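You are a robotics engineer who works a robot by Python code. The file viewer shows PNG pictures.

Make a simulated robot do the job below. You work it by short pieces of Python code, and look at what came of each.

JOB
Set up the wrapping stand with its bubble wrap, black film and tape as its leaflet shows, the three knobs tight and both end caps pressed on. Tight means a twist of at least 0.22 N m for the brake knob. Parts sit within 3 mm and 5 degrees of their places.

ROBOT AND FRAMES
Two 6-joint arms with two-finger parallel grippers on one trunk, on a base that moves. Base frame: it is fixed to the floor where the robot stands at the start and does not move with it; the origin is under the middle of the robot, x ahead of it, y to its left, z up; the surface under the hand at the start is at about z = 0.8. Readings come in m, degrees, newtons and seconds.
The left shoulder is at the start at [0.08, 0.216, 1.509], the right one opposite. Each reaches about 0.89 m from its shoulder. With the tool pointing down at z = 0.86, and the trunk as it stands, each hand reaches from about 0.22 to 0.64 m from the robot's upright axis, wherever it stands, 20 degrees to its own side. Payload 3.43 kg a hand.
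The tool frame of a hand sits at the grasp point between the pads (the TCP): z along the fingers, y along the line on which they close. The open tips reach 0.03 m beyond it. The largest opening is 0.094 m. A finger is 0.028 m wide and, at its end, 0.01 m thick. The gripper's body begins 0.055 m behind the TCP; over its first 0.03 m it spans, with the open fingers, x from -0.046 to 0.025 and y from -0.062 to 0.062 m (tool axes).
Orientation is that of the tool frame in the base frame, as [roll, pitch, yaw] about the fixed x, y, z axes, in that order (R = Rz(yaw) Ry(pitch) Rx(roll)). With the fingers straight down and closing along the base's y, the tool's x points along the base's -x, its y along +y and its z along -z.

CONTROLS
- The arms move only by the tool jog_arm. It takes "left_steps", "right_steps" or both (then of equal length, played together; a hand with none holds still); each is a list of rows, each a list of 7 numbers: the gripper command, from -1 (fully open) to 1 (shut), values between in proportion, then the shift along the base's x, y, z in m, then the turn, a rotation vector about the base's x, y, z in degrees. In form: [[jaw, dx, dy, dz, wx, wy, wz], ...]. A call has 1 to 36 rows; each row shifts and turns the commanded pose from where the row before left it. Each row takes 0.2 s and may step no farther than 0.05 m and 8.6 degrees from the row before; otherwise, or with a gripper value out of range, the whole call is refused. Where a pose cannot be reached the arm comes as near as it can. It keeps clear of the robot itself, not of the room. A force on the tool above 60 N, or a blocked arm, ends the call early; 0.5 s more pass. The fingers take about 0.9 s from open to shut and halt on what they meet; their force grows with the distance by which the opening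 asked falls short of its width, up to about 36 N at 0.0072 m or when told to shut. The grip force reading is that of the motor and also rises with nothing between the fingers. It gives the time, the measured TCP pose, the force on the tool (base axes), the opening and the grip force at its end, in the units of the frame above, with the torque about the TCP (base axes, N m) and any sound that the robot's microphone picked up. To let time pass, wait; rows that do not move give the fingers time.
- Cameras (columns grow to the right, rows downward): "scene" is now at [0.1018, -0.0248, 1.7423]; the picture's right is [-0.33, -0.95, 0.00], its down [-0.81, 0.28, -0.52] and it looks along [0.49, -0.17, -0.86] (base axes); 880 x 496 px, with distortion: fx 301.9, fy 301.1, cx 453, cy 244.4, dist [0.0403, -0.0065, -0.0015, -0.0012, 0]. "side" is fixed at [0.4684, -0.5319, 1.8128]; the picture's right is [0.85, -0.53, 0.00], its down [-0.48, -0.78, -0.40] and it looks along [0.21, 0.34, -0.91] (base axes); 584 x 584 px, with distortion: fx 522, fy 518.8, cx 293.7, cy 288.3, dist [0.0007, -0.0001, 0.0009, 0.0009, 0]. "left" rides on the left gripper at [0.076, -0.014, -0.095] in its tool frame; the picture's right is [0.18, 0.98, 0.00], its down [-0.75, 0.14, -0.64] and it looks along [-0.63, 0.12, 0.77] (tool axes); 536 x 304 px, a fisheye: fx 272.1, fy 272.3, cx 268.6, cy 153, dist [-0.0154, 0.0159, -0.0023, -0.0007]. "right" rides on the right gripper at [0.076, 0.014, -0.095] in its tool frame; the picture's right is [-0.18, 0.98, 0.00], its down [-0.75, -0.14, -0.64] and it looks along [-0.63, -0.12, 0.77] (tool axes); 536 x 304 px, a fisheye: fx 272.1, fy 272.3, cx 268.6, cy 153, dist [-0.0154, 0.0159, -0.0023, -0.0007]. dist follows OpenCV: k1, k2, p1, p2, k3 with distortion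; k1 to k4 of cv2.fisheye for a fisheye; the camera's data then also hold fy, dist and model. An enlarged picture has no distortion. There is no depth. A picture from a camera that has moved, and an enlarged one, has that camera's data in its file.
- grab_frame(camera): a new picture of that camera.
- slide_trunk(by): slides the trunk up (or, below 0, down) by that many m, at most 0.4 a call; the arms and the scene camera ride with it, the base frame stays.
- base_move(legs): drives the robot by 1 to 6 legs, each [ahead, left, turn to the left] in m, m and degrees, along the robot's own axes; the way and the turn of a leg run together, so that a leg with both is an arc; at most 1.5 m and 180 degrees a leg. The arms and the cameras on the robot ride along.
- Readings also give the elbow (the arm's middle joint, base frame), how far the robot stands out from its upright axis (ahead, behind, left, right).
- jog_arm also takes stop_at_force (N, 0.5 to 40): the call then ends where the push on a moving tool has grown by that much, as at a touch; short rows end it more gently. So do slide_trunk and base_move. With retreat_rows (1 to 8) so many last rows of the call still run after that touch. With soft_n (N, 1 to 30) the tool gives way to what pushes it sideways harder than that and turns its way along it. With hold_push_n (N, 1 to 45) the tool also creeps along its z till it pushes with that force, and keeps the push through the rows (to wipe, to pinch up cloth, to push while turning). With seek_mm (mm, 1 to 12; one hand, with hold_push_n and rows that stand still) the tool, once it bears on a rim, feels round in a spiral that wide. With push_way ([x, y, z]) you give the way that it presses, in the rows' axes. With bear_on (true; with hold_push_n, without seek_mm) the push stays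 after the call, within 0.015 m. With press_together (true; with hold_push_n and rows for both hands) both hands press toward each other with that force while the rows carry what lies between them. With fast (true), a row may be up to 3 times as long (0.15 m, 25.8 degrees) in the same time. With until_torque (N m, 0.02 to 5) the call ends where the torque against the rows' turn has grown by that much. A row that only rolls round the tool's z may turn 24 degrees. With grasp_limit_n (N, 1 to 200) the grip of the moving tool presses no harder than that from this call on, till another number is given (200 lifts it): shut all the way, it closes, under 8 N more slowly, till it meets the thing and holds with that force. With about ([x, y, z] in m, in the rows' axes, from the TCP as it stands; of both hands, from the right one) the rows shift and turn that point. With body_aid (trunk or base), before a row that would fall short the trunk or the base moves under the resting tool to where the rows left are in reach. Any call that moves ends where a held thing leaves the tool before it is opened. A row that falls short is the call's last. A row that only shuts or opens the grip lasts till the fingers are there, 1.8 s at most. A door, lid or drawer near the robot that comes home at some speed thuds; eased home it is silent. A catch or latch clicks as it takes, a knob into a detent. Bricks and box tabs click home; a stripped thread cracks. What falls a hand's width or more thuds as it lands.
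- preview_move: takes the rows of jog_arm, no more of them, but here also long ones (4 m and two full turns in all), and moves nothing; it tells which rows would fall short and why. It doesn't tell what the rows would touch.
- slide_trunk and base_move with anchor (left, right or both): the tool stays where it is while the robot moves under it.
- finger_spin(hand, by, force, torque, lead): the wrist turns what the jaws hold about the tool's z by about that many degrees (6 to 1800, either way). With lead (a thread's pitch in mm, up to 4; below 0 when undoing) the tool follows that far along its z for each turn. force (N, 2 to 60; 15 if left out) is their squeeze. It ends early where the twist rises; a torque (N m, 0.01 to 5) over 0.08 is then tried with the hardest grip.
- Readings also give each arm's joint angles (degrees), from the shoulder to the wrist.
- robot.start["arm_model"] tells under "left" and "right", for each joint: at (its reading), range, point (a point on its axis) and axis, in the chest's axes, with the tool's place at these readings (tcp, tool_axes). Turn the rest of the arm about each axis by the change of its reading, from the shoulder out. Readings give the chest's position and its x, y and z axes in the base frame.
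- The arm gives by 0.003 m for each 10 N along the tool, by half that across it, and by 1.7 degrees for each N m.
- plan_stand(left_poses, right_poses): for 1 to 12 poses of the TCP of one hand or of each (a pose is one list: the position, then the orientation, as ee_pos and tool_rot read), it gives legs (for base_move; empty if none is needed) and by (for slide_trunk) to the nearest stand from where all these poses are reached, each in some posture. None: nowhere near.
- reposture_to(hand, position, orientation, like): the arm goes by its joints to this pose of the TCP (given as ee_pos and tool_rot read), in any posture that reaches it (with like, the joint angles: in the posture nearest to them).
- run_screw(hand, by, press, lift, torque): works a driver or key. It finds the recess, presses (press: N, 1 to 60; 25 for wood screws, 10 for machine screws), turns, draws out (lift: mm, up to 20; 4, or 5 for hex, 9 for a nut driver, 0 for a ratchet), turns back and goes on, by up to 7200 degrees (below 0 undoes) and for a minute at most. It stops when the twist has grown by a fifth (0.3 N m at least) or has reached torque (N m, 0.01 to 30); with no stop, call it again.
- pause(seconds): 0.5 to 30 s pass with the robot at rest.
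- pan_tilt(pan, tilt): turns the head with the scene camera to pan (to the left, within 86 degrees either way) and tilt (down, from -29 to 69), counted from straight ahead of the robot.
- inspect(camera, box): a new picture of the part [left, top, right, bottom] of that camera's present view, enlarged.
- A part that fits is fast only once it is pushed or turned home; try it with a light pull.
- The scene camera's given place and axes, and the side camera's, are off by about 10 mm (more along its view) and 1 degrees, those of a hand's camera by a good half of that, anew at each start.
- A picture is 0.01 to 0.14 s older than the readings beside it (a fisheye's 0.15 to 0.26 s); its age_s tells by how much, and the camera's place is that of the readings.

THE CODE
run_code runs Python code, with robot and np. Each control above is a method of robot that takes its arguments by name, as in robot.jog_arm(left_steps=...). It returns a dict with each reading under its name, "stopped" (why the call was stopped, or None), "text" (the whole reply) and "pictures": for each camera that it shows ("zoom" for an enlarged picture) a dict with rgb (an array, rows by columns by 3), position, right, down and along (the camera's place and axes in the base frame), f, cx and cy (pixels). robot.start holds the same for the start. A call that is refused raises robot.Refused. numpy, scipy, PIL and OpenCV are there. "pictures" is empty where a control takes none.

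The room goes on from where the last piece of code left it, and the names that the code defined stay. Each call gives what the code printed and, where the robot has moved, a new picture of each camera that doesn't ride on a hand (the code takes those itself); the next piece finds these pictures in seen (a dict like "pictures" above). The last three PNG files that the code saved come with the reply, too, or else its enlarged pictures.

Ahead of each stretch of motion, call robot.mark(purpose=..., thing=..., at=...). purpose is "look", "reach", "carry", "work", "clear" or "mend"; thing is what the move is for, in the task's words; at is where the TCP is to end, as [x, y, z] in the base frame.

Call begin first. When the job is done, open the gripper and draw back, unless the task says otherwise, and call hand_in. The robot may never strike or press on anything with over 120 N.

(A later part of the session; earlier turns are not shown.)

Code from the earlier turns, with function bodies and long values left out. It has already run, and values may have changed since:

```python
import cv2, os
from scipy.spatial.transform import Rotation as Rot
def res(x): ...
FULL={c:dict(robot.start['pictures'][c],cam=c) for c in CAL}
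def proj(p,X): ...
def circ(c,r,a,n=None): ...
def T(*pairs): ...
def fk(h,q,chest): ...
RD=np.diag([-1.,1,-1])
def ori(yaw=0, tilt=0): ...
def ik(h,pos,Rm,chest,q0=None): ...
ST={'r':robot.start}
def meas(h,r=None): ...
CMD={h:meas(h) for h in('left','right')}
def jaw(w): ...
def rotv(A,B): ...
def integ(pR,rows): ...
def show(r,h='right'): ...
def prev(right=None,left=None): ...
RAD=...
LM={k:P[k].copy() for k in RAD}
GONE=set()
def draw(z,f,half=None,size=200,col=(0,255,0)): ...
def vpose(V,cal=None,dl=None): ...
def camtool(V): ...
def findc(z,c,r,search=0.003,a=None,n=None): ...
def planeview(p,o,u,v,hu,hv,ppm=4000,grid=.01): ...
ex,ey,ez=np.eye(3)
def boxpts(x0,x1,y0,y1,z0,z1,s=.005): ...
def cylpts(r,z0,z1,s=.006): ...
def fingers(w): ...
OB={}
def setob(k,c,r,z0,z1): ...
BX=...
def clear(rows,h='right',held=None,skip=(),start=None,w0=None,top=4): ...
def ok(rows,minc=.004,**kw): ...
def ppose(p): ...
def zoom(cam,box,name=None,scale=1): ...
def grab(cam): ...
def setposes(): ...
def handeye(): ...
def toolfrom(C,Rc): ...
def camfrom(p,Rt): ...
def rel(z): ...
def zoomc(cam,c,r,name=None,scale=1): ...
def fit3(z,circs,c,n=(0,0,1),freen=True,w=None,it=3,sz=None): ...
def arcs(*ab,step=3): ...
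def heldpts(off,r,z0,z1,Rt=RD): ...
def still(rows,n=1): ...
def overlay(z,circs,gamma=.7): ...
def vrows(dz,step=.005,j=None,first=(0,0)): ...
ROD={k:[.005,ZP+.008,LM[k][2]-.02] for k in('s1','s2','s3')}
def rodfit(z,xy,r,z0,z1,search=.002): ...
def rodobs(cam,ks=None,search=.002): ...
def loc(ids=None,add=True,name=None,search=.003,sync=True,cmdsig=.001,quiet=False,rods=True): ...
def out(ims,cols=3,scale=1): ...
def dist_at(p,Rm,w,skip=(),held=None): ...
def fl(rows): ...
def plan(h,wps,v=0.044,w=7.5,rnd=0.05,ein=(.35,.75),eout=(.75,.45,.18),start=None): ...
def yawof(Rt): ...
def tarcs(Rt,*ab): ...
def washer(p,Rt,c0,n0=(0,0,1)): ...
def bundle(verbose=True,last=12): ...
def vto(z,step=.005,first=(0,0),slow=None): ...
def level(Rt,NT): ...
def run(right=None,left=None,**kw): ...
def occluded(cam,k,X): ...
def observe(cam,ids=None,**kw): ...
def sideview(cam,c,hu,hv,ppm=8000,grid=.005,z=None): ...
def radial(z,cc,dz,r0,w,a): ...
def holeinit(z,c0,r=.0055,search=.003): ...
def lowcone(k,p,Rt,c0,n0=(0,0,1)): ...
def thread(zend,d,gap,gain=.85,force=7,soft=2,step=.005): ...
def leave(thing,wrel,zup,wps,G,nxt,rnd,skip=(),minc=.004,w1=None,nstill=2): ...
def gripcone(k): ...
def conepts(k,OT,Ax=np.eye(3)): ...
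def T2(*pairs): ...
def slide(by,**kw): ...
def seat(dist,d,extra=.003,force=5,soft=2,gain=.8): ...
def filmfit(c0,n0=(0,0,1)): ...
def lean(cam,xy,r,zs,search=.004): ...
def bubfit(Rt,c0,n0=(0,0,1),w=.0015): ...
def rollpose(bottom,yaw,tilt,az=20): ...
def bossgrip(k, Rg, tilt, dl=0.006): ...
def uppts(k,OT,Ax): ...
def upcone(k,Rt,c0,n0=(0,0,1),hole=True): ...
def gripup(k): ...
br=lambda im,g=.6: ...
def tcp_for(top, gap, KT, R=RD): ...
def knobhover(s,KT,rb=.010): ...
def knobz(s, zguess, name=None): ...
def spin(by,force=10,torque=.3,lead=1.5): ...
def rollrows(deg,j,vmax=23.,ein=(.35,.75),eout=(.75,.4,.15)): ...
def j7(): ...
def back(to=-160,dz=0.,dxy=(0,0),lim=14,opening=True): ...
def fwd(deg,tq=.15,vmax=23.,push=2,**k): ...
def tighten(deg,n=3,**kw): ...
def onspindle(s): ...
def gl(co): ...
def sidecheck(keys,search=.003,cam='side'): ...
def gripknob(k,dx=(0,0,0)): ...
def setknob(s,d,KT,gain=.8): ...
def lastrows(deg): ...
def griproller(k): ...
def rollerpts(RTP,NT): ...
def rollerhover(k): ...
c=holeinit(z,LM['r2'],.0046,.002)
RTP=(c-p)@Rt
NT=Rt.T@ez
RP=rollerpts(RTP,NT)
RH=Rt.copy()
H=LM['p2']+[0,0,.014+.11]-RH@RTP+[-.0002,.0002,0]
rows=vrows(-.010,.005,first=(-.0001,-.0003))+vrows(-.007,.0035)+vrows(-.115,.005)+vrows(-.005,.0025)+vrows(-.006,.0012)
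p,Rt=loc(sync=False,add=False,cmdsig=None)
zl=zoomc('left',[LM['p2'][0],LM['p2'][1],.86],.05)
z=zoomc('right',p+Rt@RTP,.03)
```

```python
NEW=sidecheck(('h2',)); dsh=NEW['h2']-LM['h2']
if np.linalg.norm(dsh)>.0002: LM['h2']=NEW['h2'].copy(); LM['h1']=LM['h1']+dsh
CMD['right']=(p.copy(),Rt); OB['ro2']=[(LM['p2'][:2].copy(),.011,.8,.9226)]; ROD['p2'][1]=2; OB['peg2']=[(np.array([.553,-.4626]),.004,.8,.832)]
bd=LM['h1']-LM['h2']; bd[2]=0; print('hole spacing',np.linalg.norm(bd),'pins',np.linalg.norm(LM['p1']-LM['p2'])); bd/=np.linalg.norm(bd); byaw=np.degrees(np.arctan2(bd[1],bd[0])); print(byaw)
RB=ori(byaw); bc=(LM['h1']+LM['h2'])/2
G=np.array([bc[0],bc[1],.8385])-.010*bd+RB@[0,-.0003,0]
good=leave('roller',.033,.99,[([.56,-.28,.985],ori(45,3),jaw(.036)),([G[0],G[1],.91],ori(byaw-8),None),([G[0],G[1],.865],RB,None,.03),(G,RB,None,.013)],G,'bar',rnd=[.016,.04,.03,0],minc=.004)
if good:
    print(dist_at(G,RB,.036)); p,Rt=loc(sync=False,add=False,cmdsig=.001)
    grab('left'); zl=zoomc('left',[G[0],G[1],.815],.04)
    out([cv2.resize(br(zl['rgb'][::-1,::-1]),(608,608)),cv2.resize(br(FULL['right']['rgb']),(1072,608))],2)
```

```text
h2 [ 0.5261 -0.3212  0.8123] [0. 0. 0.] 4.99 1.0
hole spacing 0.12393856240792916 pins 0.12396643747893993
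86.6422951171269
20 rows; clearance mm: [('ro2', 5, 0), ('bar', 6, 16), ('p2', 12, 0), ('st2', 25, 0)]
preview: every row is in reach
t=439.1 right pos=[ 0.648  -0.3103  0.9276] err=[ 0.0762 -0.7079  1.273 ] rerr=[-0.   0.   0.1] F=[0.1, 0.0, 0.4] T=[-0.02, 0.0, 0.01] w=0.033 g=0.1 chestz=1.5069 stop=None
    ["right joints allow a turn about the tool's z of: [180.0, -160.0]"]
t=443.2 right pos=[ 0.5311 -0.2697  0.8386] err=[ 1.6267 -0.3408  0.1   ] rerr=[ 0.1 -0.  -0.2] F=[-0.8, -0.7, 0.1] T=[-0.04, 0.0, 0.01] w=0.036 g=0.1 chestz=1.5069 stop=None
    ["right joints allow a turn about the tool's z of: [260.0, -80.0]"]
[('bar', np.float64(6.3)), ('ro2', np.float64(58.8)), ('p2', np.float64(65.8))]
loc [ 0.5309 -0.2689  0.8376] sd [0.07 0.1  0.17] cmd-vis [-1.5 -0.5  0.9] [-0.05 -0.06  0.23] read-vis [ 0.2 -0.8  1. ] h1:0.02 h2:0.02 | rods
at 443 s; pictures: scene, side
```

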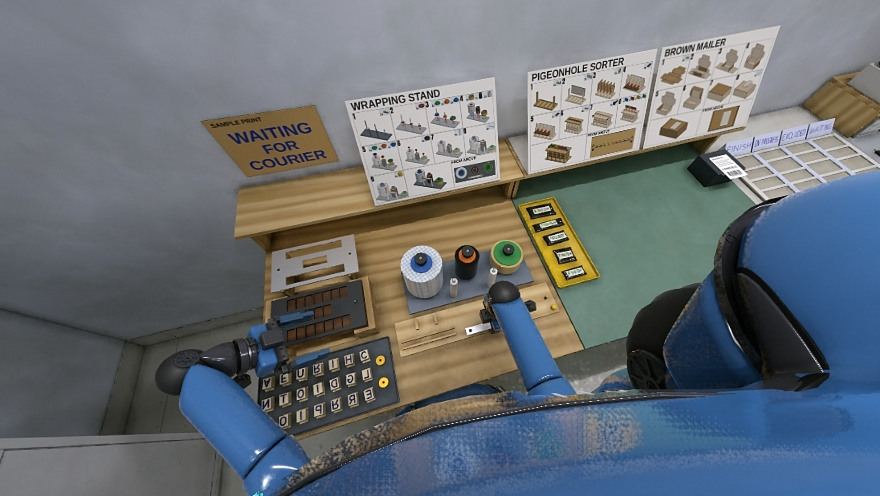

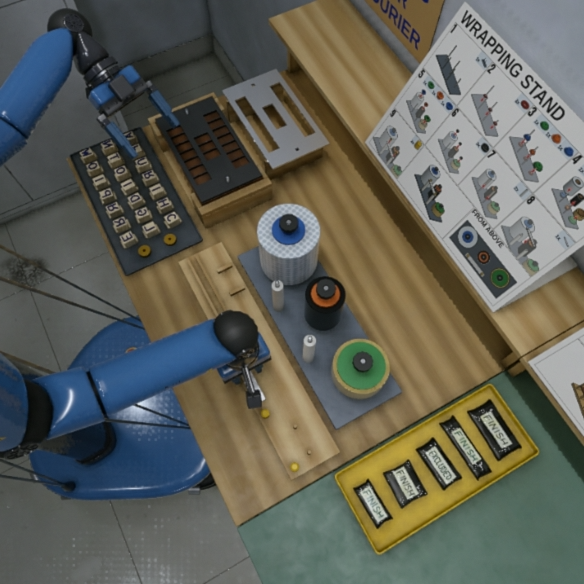

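View /workdir/runs/start0/o94.png

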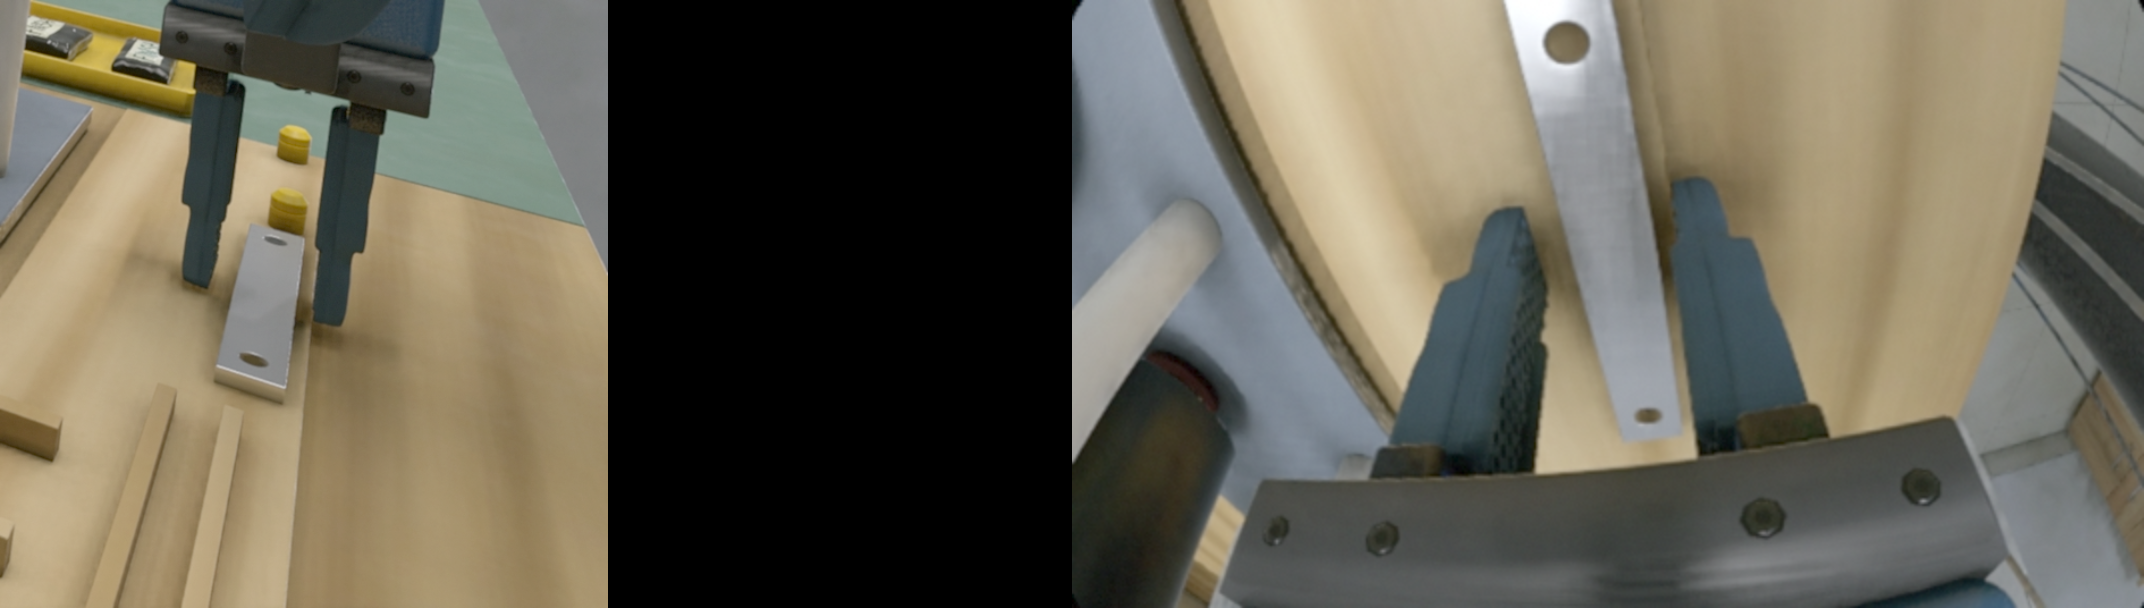

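```python
CMD['right']=(p.copy(),Rt)
r=run([[1.,-.0013,0.,-.0006,0,0,0],[1.,0.,0,0,0,0,0]]); GONE|={'h1','h2'}
def barholes(guess):
    p,Rt=ST['vis']; grab('right'); o=[]; ims=[]
    for g in guess:
        c0=p+Rt@g; z=zoomc('right',c0,.014); f=findc(z,c0,.005,.003); C,_=ppose(z); c=C+(f['c']-C)*((c0[2]-C[2])/(f['c'][2]-C[2])); o.append((c-p)@Rt); ims.append(br(z['rgb']))
        print('hole',c,'tool',(o[-1]*1000).round(2),round(f['r']*1000,2),round(f['inl'],2))
    print('spacing',np.linalg.norm(o[0]-o[1])); return o,ims
p,Rt=loc(sync=False,add=False,cmdsig=.0005)
BH,ims=barholes([(LM[k]-p)@Rt for k in('h1','h2')]); out(ims,2)
```

```text
t=444.0 right pos=[ 0.5309 -0.2702  0.8382] err=[ 1.2681 -1.3056  1.1553] rerr=[0.1 0.  0.6] F=[0.5, 0.1, 0.7] T=[-0.01, -0.01, 0.02] w=0.0209 g=35.4 chestz=1.5069 stop=None
    ["right joints allow a turn about the tool's z of: [260.0, -80.0]"]
loc [ 0.5298 -0.2693  0.8373] sd [0.46 0.53 0.47] cmd-vis [-0.2  0.4 -0.3] [-0.02 -0.02 -0.35] read-vis [ 1.1 -0.9  0.9]  | rods 
hole [ 0.5334 -0.1978  0.8124] tool [-71.57   0.39  25.01] 4.91 0.53
hole [ 0.5265 -0.3217  0.8123] tool [52.52  0.26 24.92] 5.13 0.93
spacing 0.12409264740062498
at 444 s; pictures: scene, side, o95.png
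```

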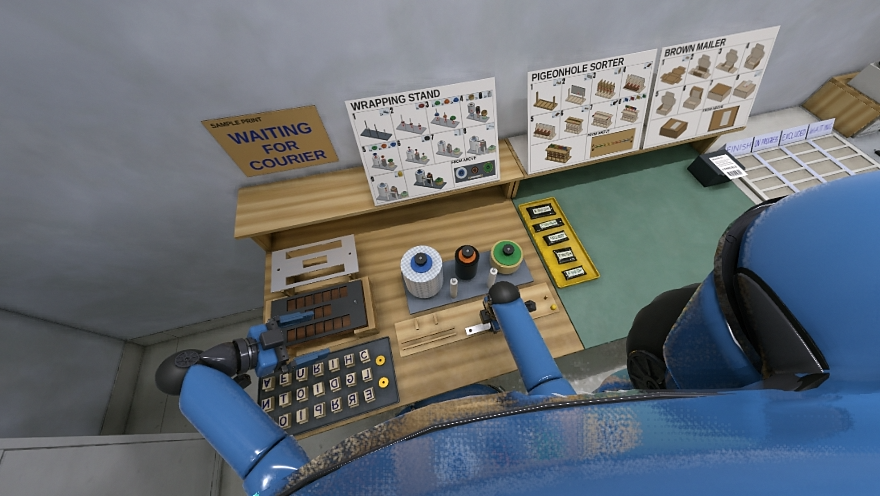

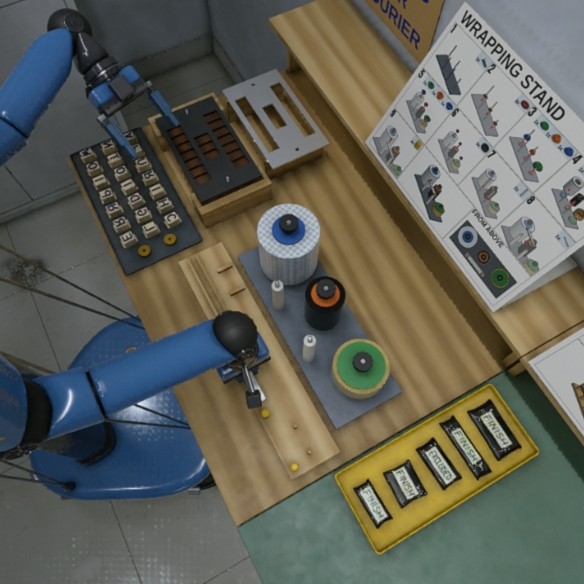

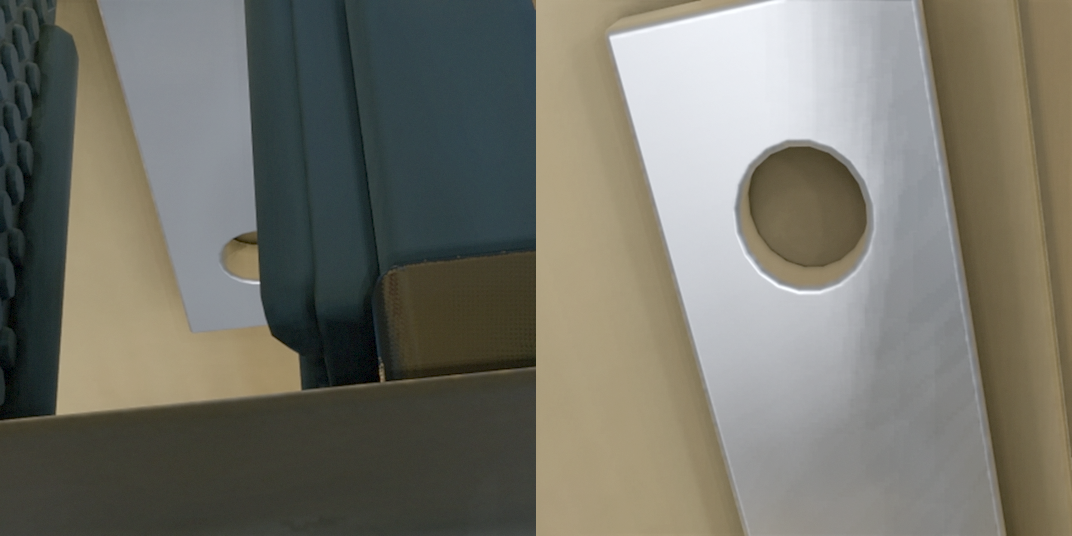

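```python
BARB=BX.pop('bar')
bcT=(BH[0]+BH[1])/2; BP=np.array([[bcT[0]+x,bcT[1]+y,bcT[2]+zz] for x in np.linspace(-.076,.076,31) for y in np.linspace(-.011,.011,5) for zz in(0,.0058)])
CMD['right']=(p.copy(),Rt)
pd=LM['p1']-LM['p2']; pyaw=np.degrees(np.arctan2(pd[1],pd[0])); hd=Rt@(BH[0]-BH[1]); hyaw=np.degrees(np.arctan2(hd[1],hd[0])); print(pyaw,hyaw)
RH=Rot.from_euler('z',pyaw-hyaw,degrees=True).as_matrix()@Rt
H=(LM['p1']+LM['p2'])/2+[0,0,.008+.0058]-RH@bcT; print(H)
rows=still(plan('right',[([p[0],p[1],.89],None,None,.03),([.575,-.262,.998],RH),([H[0],H[1],1.0],RH),(H,RH,None,.012)],rnd=[.03,.04,.018]),2)
if ok(rows,held=BP,skip=('rail1','rail2')):
    robot.mark(purpose='carry',thing='bar',at=[float(H[0]),float(H[1]),float(H[2]-.0238)])
    run(rows); p,Rt=loc(sync=False,add=False)
    BH2,ims=barholes(BH); grab('left'); zl=zoomc('left',[LM['p1'][0],LM['p1'][1],.945],.03)
    for k,g in zip(('p1','p2'),BH2): print(k,((p+Rt@g-LM[k])*1000).round(2))
    out([cv2.resize(br(zl['rgb'][::-1,::-1]),(608,608)),cv2.resize(ims[1],(608,608)),cv2.resize(br(FULL['right']['rgb']),(1072,608))],2)
```

```text
86.57987429385906 86.82388061514293
[ 0.6532 -0.2569  0.9772]
13 rows; clearance mm: [('p2', 8, 11), ('p1', 8, 11), ('c1', 16, 0), ('st2', 18, 11)]
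preview: every row is in reach
t=446.7 right pos=[ 0.6524 -0.2573  0.9802] err=[-0.8227 -0.411   3.0392] rerr=[ 0.  -0.1 -0. ] F=[0.1, 0.4, -0.8] T=[-0.03, 0.01, 0.03] w=0.0209 g=35.4 chestz=1.5069 stop=None
    ["right joints allow a turn about the tool's z of: [250.0, -80.0]"]
loc [ 0.6526 -0.2572  0.9785] sd [0.42 0.39 0.51] cmd-vis [ 0.6  0.4 -1.4] [0.04 0.06 0.1 ] read-vis [-0.2 -0.1  1.7] s2:0.00 | rods 
hole [ 0.6562 -0.1857  0.9536] tool [-71.66   0.85  25.01] 5.3 0.43
hole [ 0.6491 -0.3097  0.9536] tool [52.54  0.28 24.92] 5.11 0.61
spacing 0.1242076751729785
p1 [-0.89 -0.2  15.16]
p2 [-0.68 -0.45 15.18]
at 447 s; pictures: scene, side
```

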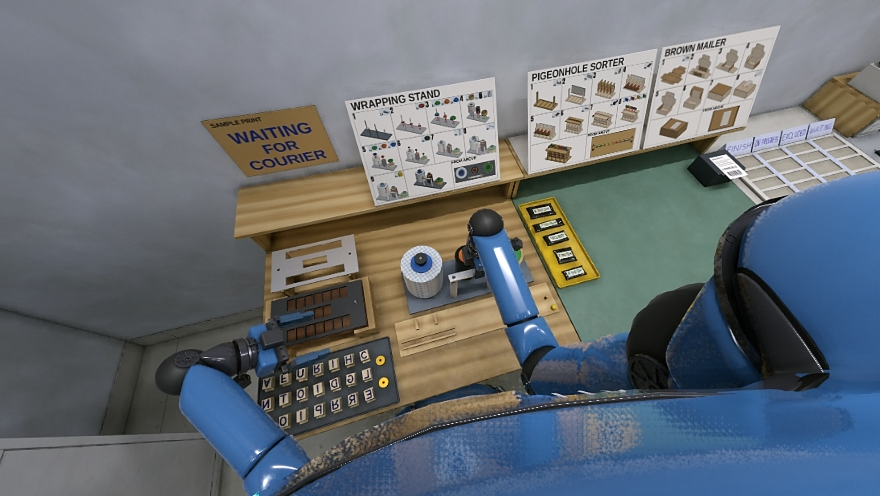

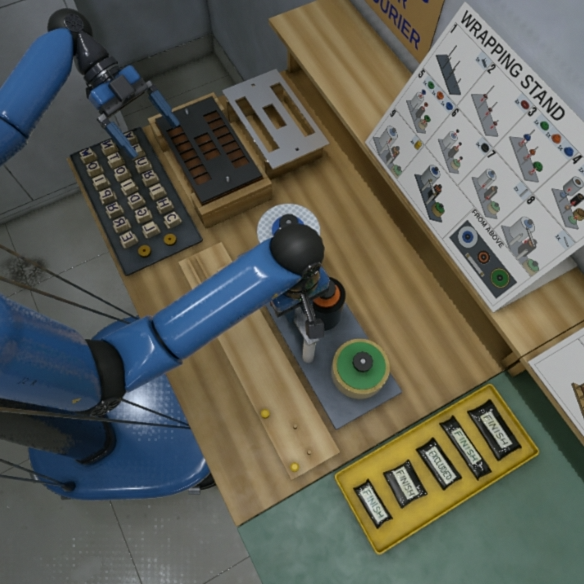

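```python
grab('side'); c0=p+Rt@BH[1]; zs=zoomc('side',c0,.02); f=findc(zs,c0,.005,.003); C,_=ppose(zs); X=C+(f['c']-C)*((c0[2]-C[2])/(f['c'][2]-C[2])); print('side: hole2',X,((X-LM['p2'])*1000).round(2),f['inl'])
grab('left'); zl=zoomc('left',[LM['p1'][0],LM['p1'][1],.945],.022); im=br(zl['rgb']).copy()
dl=np.array([.0003,0,.0007]) # left camera's known offset
for P_,col in((circ(p+Rt@BH[0],.005,np.linspace(0,6.28,24)),(255,0,0)),(circ(p+Rt@BH[1],.005,np.linspace(0,6.28,24)),(255,0,0)),(circ(LM['p1'],.0025,np.linspace(0,6.28,12)),(0,255,0)),(circ(LM['p2'],.0025,np.linspace(0,6.28,12)),(0,255,0)),(np.array([p+Rt@(bcT+[x,y,zz]) for x in(-.076,.076) for y in(-.011,.011) for zz in(0,.0058)]),(0,0,255))):
    for u in proj(zl,P_): cv2.circle(im,(int(round(u[0])),int(round(u[1]))),1,col,-1)
z=zoomc('right',p+Rt@BH[1],.016)
out([cv2.resize(im[::-1,::-1],(900,900)),cv2.resize(br(z['rgb']),(900,900))],2)
```

```text
side: hole2 [ 0.6495 -0.3121  0.9536] [-0.24 -2.92 15.18] 0.4222222222222222
at 447 s; pictures: o97.png
```

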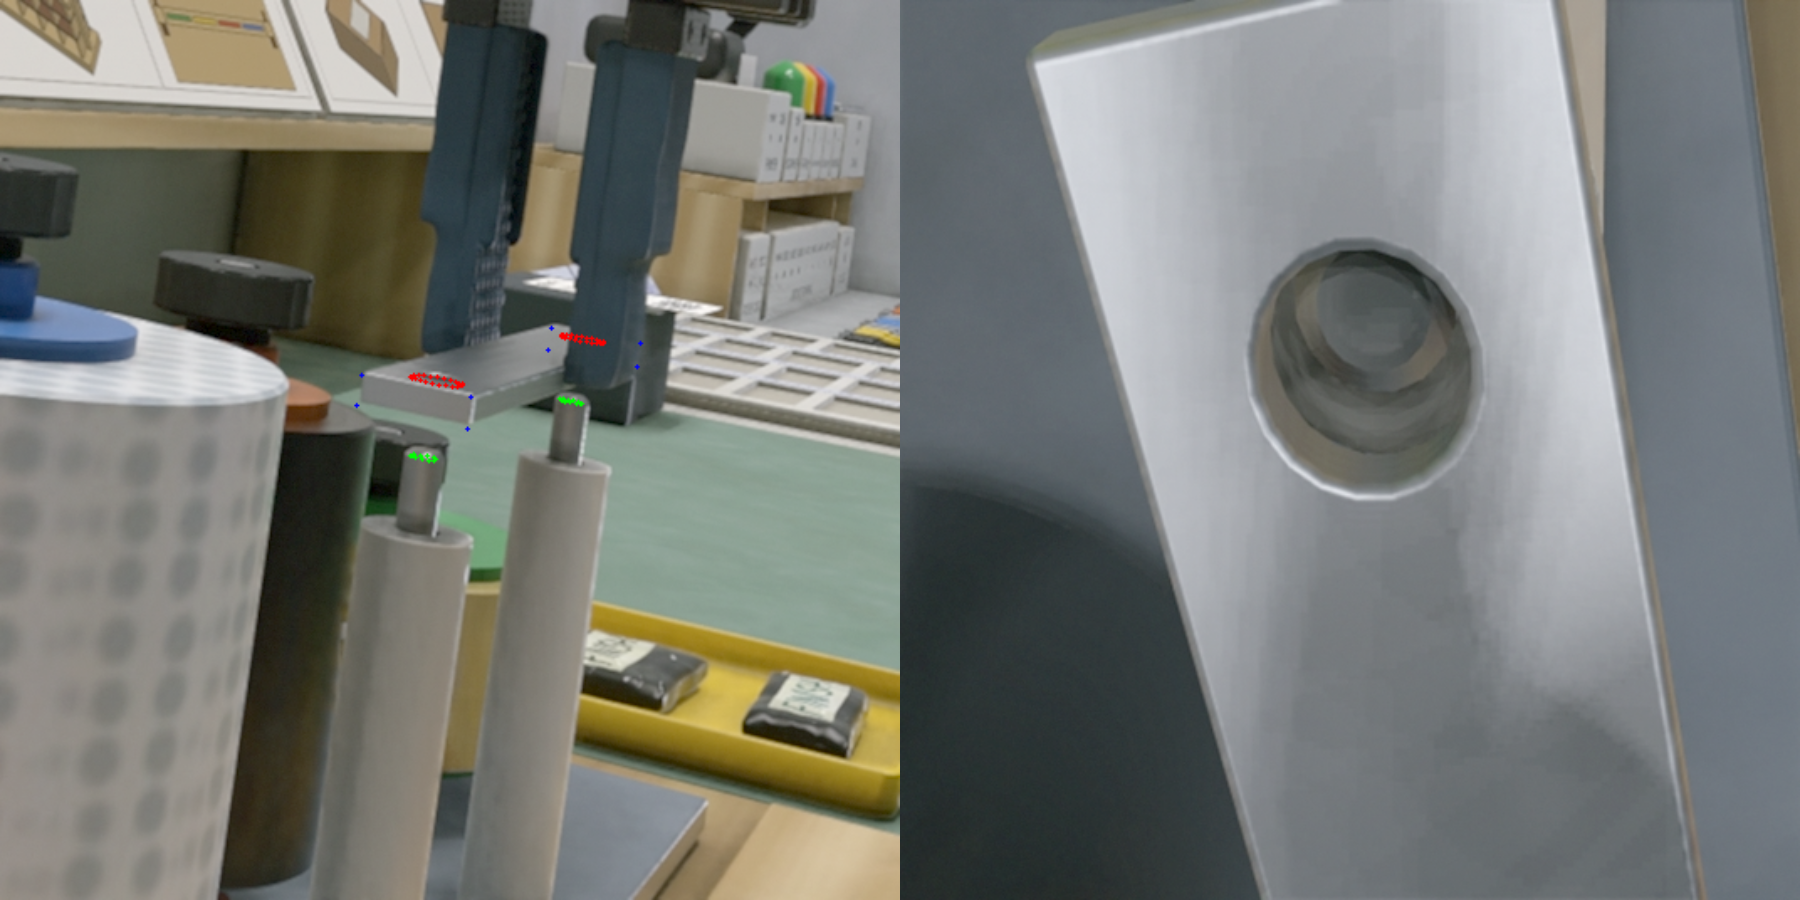

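```python
z=zoomc('right',LM['p2'],.01); f=findc(z,LM['p2'],.0025,.001); C,_=ppose(z); X=C+(f['c']-C)*((LM['p2'][2]-C[2])/(f['c'][2]-C[2])); print('tip seen at',((X-LM['p2'])*1000).round(2),round(f['r']*1000,2),f['inl'])
d=np.array([.0007,.0003,0])
if f['inl']>.5 and np.linalg.norm(X-LM['p2'])<.001: d=d+(X-LM['p2'])*.7
print(d); print(dist_at(p+d+[0,0,-.0252],Rt,.028))
CMD['right']=(p.copy(),CMD['right'][1])
rows=vrows(-.007,.004,first=d[:2]*.9)+vrows(-.005,.0025)+vrows(-.010,.004)+vrows(-.0065,.0013)
r=run(rows,stop_at_force=4,soft_n=2)
p,Rt=loc(sync=False,add=False,cmdsig=None); print('bar top',p+Rt@bcT)
grab('left'); zl=zoomc('left',[LM['p1'][0],LM['p1'][1]-.03,.93],.03); z=zoomc('right',p+Rt@BH[1],.02)
out([cv2.resize(br(zl['rgb'][::-1,::-1]),(700,700)),cv2.resize(br(z['rgb']),(700,700))],2)
```

```text
tip seen at [-0.25  0.    0.  ] 2.34 0.24444444444444444
[0.0007 0.0003 0.    ]
[('st2', np.float64(3.6)), ('ro2', np.float64(29.8)), ('s2', np.float64(30.6))]
t=449.5 right pos=[ 0.6544 -0.2574  0.9554] err=[ 1.1405 -0.4243  5.3591] rerr=[ 0.  0. -0.] F=[-1.4, -0.6, 1.8] T=[0.02, -0.01, 0.11] w=0.0209 g=36.3 chestz=1.5068 stop=stopped in row 12 (right hand): the force on the tool changed by as much as was asked; the commanded pose now lies on the row's line, as far along as the tool got
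    ["right joints allow a turn about the tool's z of: [250.0, -80.0]", "stopped in row 12 (right hand): the force on the tool changed by as much as was asked; the commanded pose now lies on the row's line, as far along as the tool got"]
loc [ 0.6533 -0.2567  0.9547] sd [0.57 0.53 0.55] cmd-vis [ 0.6 -0.   0.7] [0.1  0.03 0.11] read-vis [ 1.1 -0.7  0.7] s2:0.01 | rods 
bar top [ 0.6536 -0.2472  0.9297]
at 450 s; pictures: scene, side, o98.png
```

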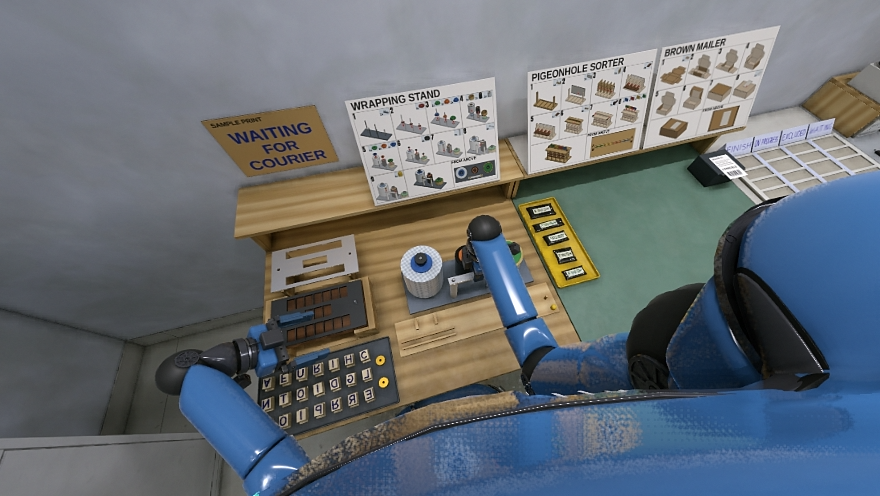

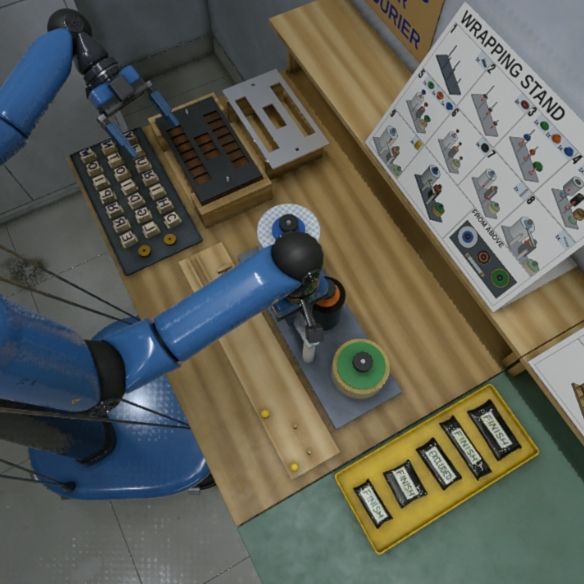

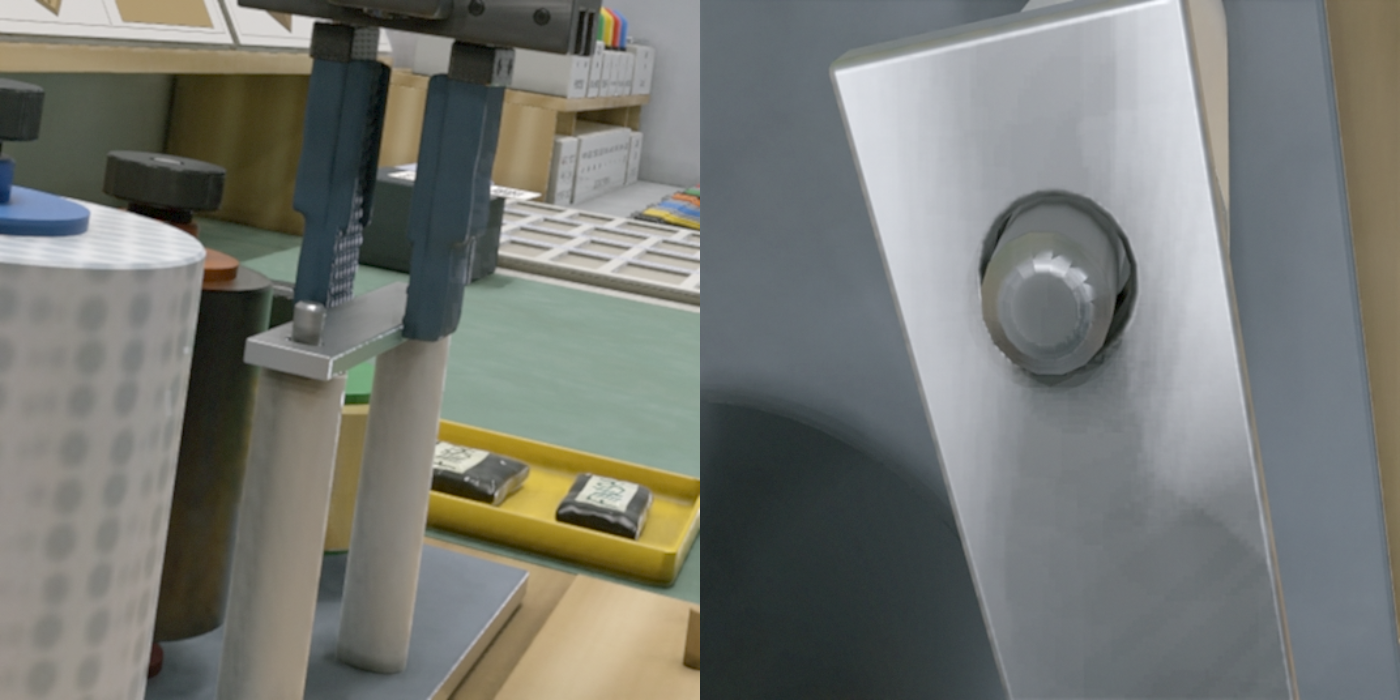

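```python
grab('side'); grab('left'); ims=[]
for k,g in(('c1',[.5203,-.3575,.8226]),('c2',[.5163,-.468,.8226])):
    g=np.array(g); zs=zoomc('side',g,.012); zl=zoomc('left',g-[0,0,.008],.012)
    for rr in(.0047,.0078):
        f=findc(zs,g,rr,.004); C,_=ppose(zs); X=C+(f['c']-C)*((g[2]-C[2])/(f['c'][2]-C[2])); print(k,X,round(f['r']*1000,2),round(f['inl'],2))
        if rr<.005: LM[k]=X
    q=rodfit(zl,LM[k][:2],.008,.809,.817,.003); print('left',q and (round(q['mid']*1000,2),round(q['dw']*1000,2),q['q']))
    im=br(zl['rgb']).copy()
    for zz,rr in((.8066,.008),(.8196,.008),(.8226,.0047)):
        for u in proj(zl,circ(np.array([LM[k][0],LM[k][1],zz]),rr,np.linspace(0,6.28,16))): im[int(round(u[1])),int(round(u[0]))]=(255,0,0)
    u=proj(zl,LM[k]-[0,0,.008])[0].astype(int); v=proj(zs,LM[k])[0].astype(int)
    ims+=[cv2.resize(im[max(0,u[1]-45):u[1]+45,max(0,u[0]-45):u[0]+45][::-1,::-1],(600,600),interpolation=cv2.INTER_CUBIC),cv2.resize(br(zs['rgb'])[v[1]-60:v[1]+60,v[0]-60:v[0]+60],(600,600),interpolation=cv2.INTER_CUBIC)]
out(ims,2)
```

```text
c1 [ 0.5207 -0.3595  0.8226] 4.69 0.99
c1 [ 0.5206 -0.3601  0.8226] 7.85 1.0
left (np.float64(0.6), np.float64(-0.56), np.float64(16.7355144526646))
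c2 [ 0.5165 -0.4713  0.8226] 4.6 1.0
c2 [ 0.5165 -0.4715  0.8226] 7.89 1.0
left (np.float64(0.44), np.float64(-0.72), 0)
at 450 s; pictures: o99.png
```

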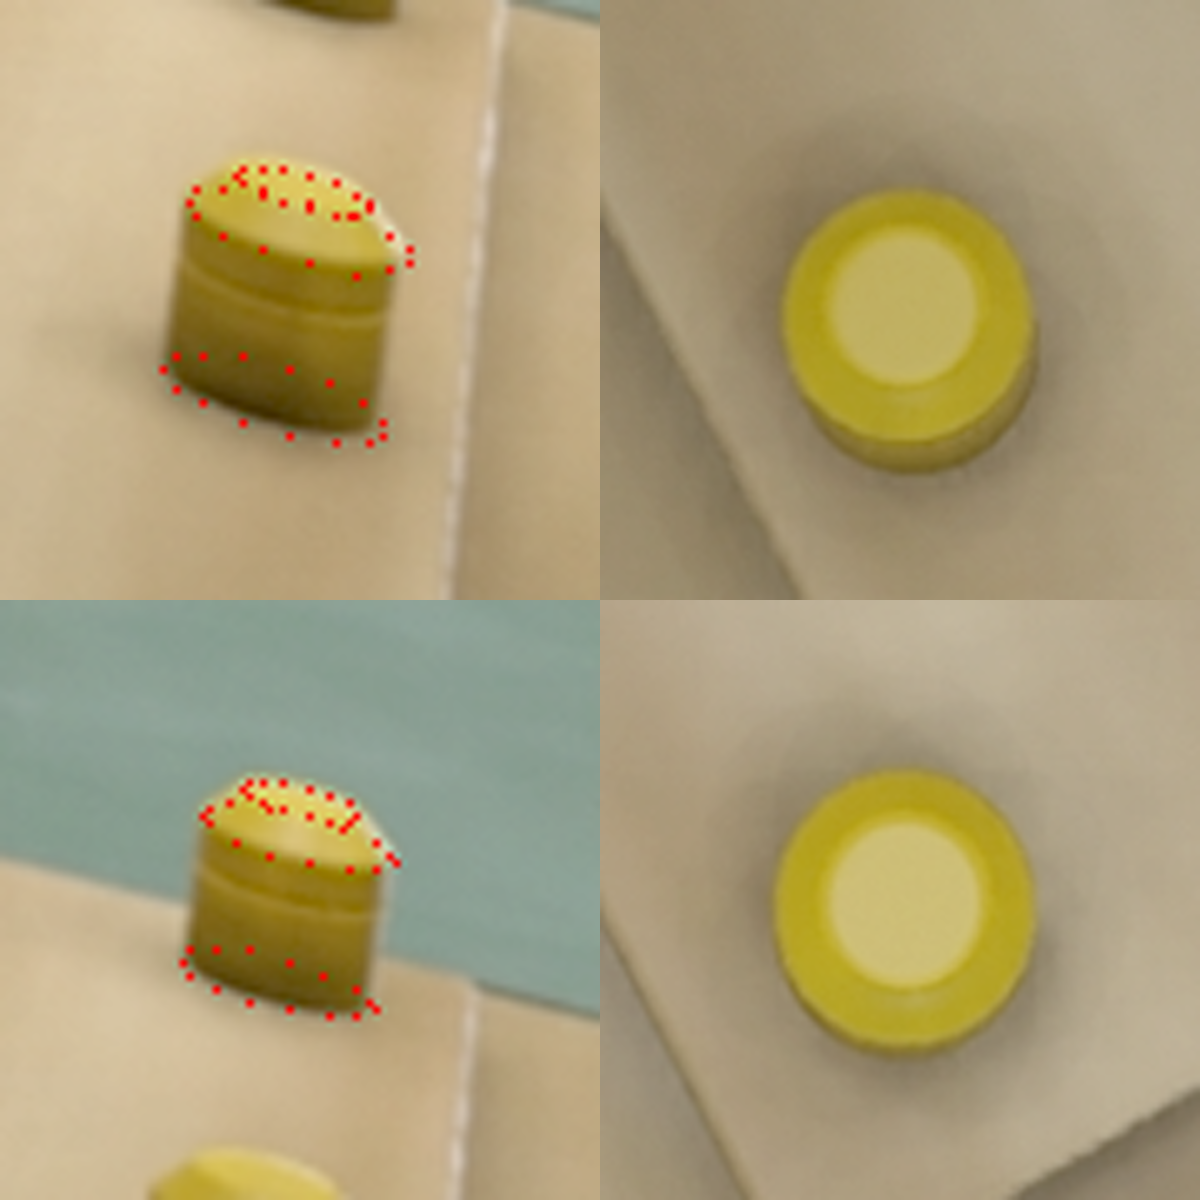

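```python
for k in('c1','c2'): RAD[k]=.0047; OB[k]=[(LM[k][:2].copy(),.008,.8,.8226)]
BX['bar']=(np.array([*(LM['p1']+LM['p2'])[:2]/2,0.]),(-.011,.011),(-.076,.076),(.9226,.9284))
CMD['right']=(p.copy(),Rt)
G=np.array([LM['c1'][0]-.0005,LM['c1'][1]-.0003,.8402])
good=leave('bar',.028,.992,[([.555,-.32,.985],ori(45),jaw(.03)),([G[0],G[1],.915],ori(8),None),([G[0],G[1],.87],RD,None,.03),(G,RD,None,.013)],G,'end cap',rnd=[.016,.04,.03,0],minc=.002)
if good:
    print(dist_at(G,RD,.03)); p,Rt=loc(sync=False,add=False,cmdsig=.001)
    grab('left'); zl=zoomc('left',[LM['p1'][0],LM['p1'][1]-.03,.93],.03); z=zoomc('right',LM['c1'],.025)
    out([cv2.resize(br(zl['rgb'][::-1,::-1]),(700,700)),cv2.resize(br(z['rgb']),(700,700))],2)
```

```text
20 rows; clearance mm: [('bar', 3, 0), ('st2', 4, 0), ('c1', 7, 15), ('p2', 23, 3)]
preview: every row is in reach
t=450.3 right pos=[ 0.6546 -0.2573  0.9551] err=[ 1.2915 -0.6113  0.4166] rerr=[0.1 0.  0.2] F=[-1.1, 0.3, 0.9] T=[0.01, -0.01, -0.02] w=0.0282 g=0.0 chestz=1.5069 stop=None
    ["right joints allow a turn about the tool's z of: [250.0, -80.0]"]
t=454.4 right pos=[ 0.5204 -0.3614  0.8399] err=[ 0.1711 -1.6126 -0.3   ] rerr=[-0.2 -0.3  0.1] F=[0.1, -0.2, -0.2] T=[0.06, 0.01, 0.01] w=0.0298 g=0.1 chestz=1.5069 stop=None
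    ["right joints allow a turn about the tool's z of: [190.0, -140.0]"]
[('c1', np.float64(6.8)), ('peg1', np.float64(24.4)), ('peg2', np.float64(69.5))]
loc [ 0.5203 -0.3604  0.8401] sd [0.64 0.73 0.65] cmd-vis [-0.1  0.7  0.1] [ 0.13  0.17 -0.  ] read-vis [ 0.1 -1.  -0.2]  | rods
at 454 s; pictures: scene, side, o100.png
```

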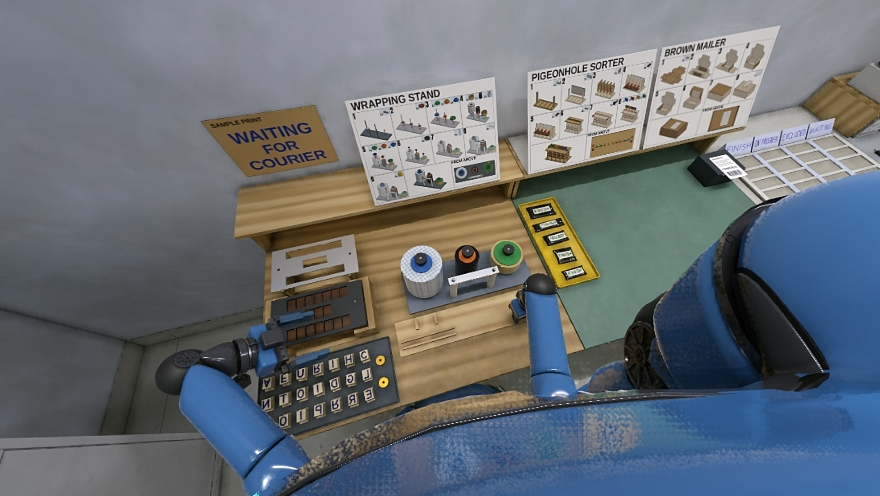

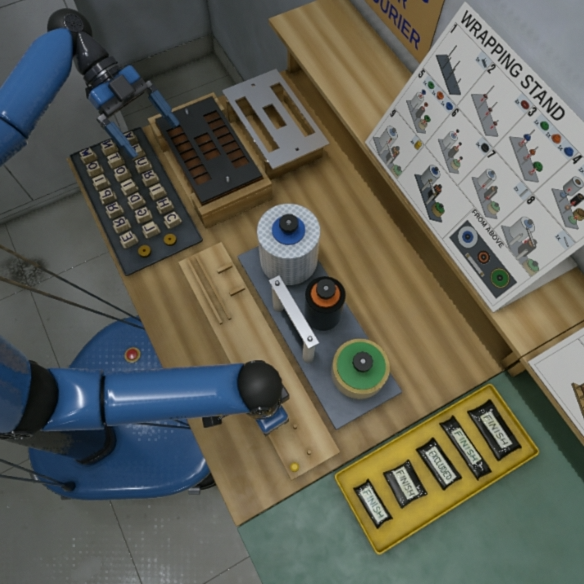

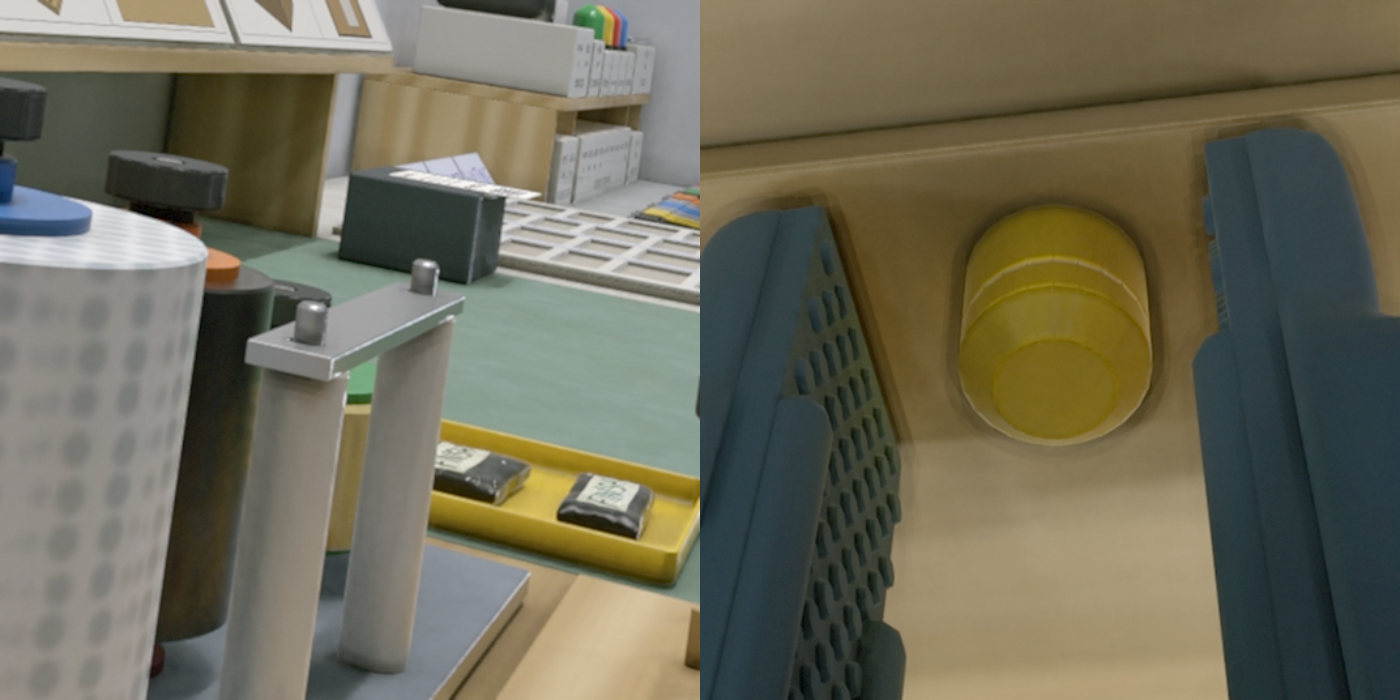

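```python
def capfit(c0,n=(0,0,1),sz=None,held=False,w=.0012):
    p,Rt=ST['vis']; grab('right'); z=zoomc('right',c0-np.array([0,0,.006]),.015)
    cs=[(.005,0.,tarcs(Rt,(0,357))),(.008,-.003,tarcs(Rt,(-50,50),(130,230))),(.008,-.016,tarcs(Rt,(135,225)))]
    return fit3(z,cs,c0,n,freen=False,w=w,sz=sz)
c,n,ims=capfit(LM['c1']+[0,.001,0],w=.0015); print('tool',((c-p)@Rt*1000).round(2)); out([cv2.resize(ims[0],(900,900))])
```

```text
fit c [ 0.5208 -0.359   0.8227] tilt xy deg [0. 0.] inl [0.66, 0.99, 0.69]
tool [-0.41  1.47 17.44]
at 454 s; pictures: o101.png
```

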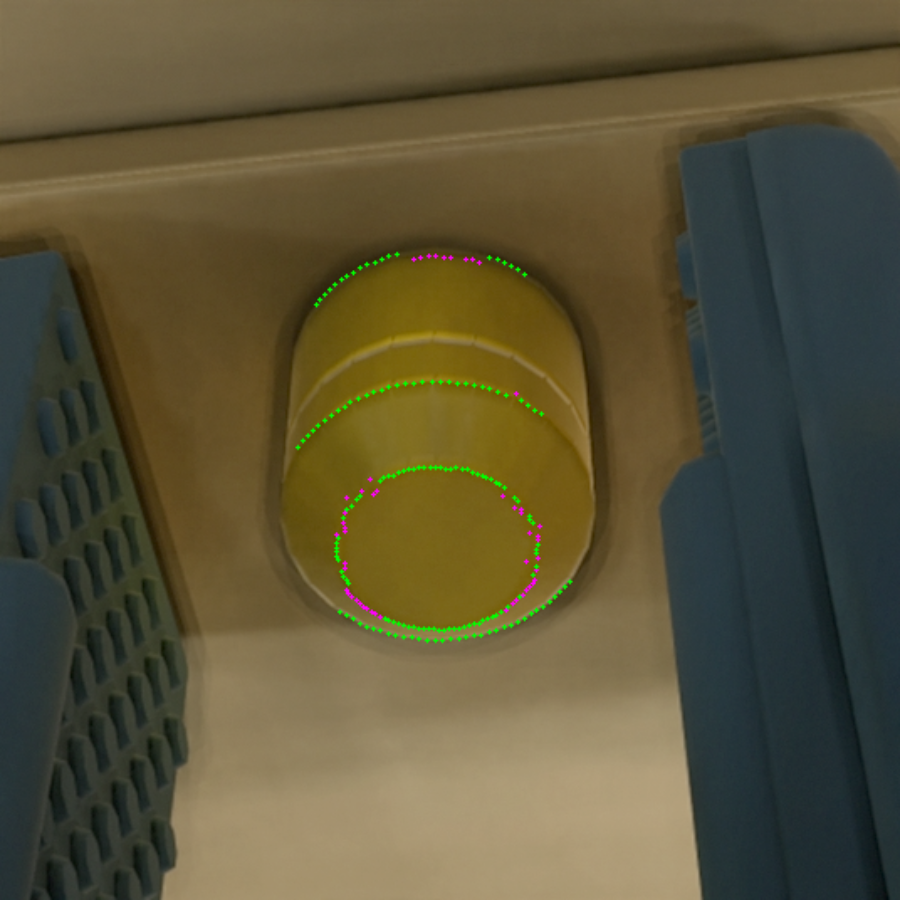

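```python
CMD['right']=(p.copy(),Rt)
r=run([[1.,.0003,.0011,-.0005,0,0,0],[1.,0.,0,0,0,0,0]]); GONE.add('c1'); OB.pop('c1',None)
p,Rt=loc(sync=False,add=False,cmdsig=.0006)
c,n,ims=capfit(c); CT=(c-p)@Rt; print('tool',(CT*1000).round(2)); NT=Rt.T@ez; out([cv2.resize(ims[0],(900,900))])
```

```text
t=455.2 right pos=[ 0.5218 -0.3583  0.8408] err=[1.1764 1.0451 1.1646] rerr=[-0.1 -0.1  0.1] F=[-0.7, -0.5, -0.1] T=[0.06, 0.01, 0.01] w=0.015 g=36.0 chestz=1.5069 stop=None
    ["right joints allow a turn about the tool's z of: [190.0, -140.0]"]
loc [ 0.5209 -0.3593  0.8398] sd [0.53 0.53 0.52] cmd-vis [-0.3 -0.  -0.1] [ 0.03  0.04 -0.  ] read-vis [0.9 1.  1. ]  | rods 
fit c [ 0.5209 -0.3592  0.8224] tilt xy deg [0. 0.] inl [0.68, 0.89, 0.97]
tool [ 0.1   0.2  17.36]
at 455 s; pictures: scene, side, o102.png
```

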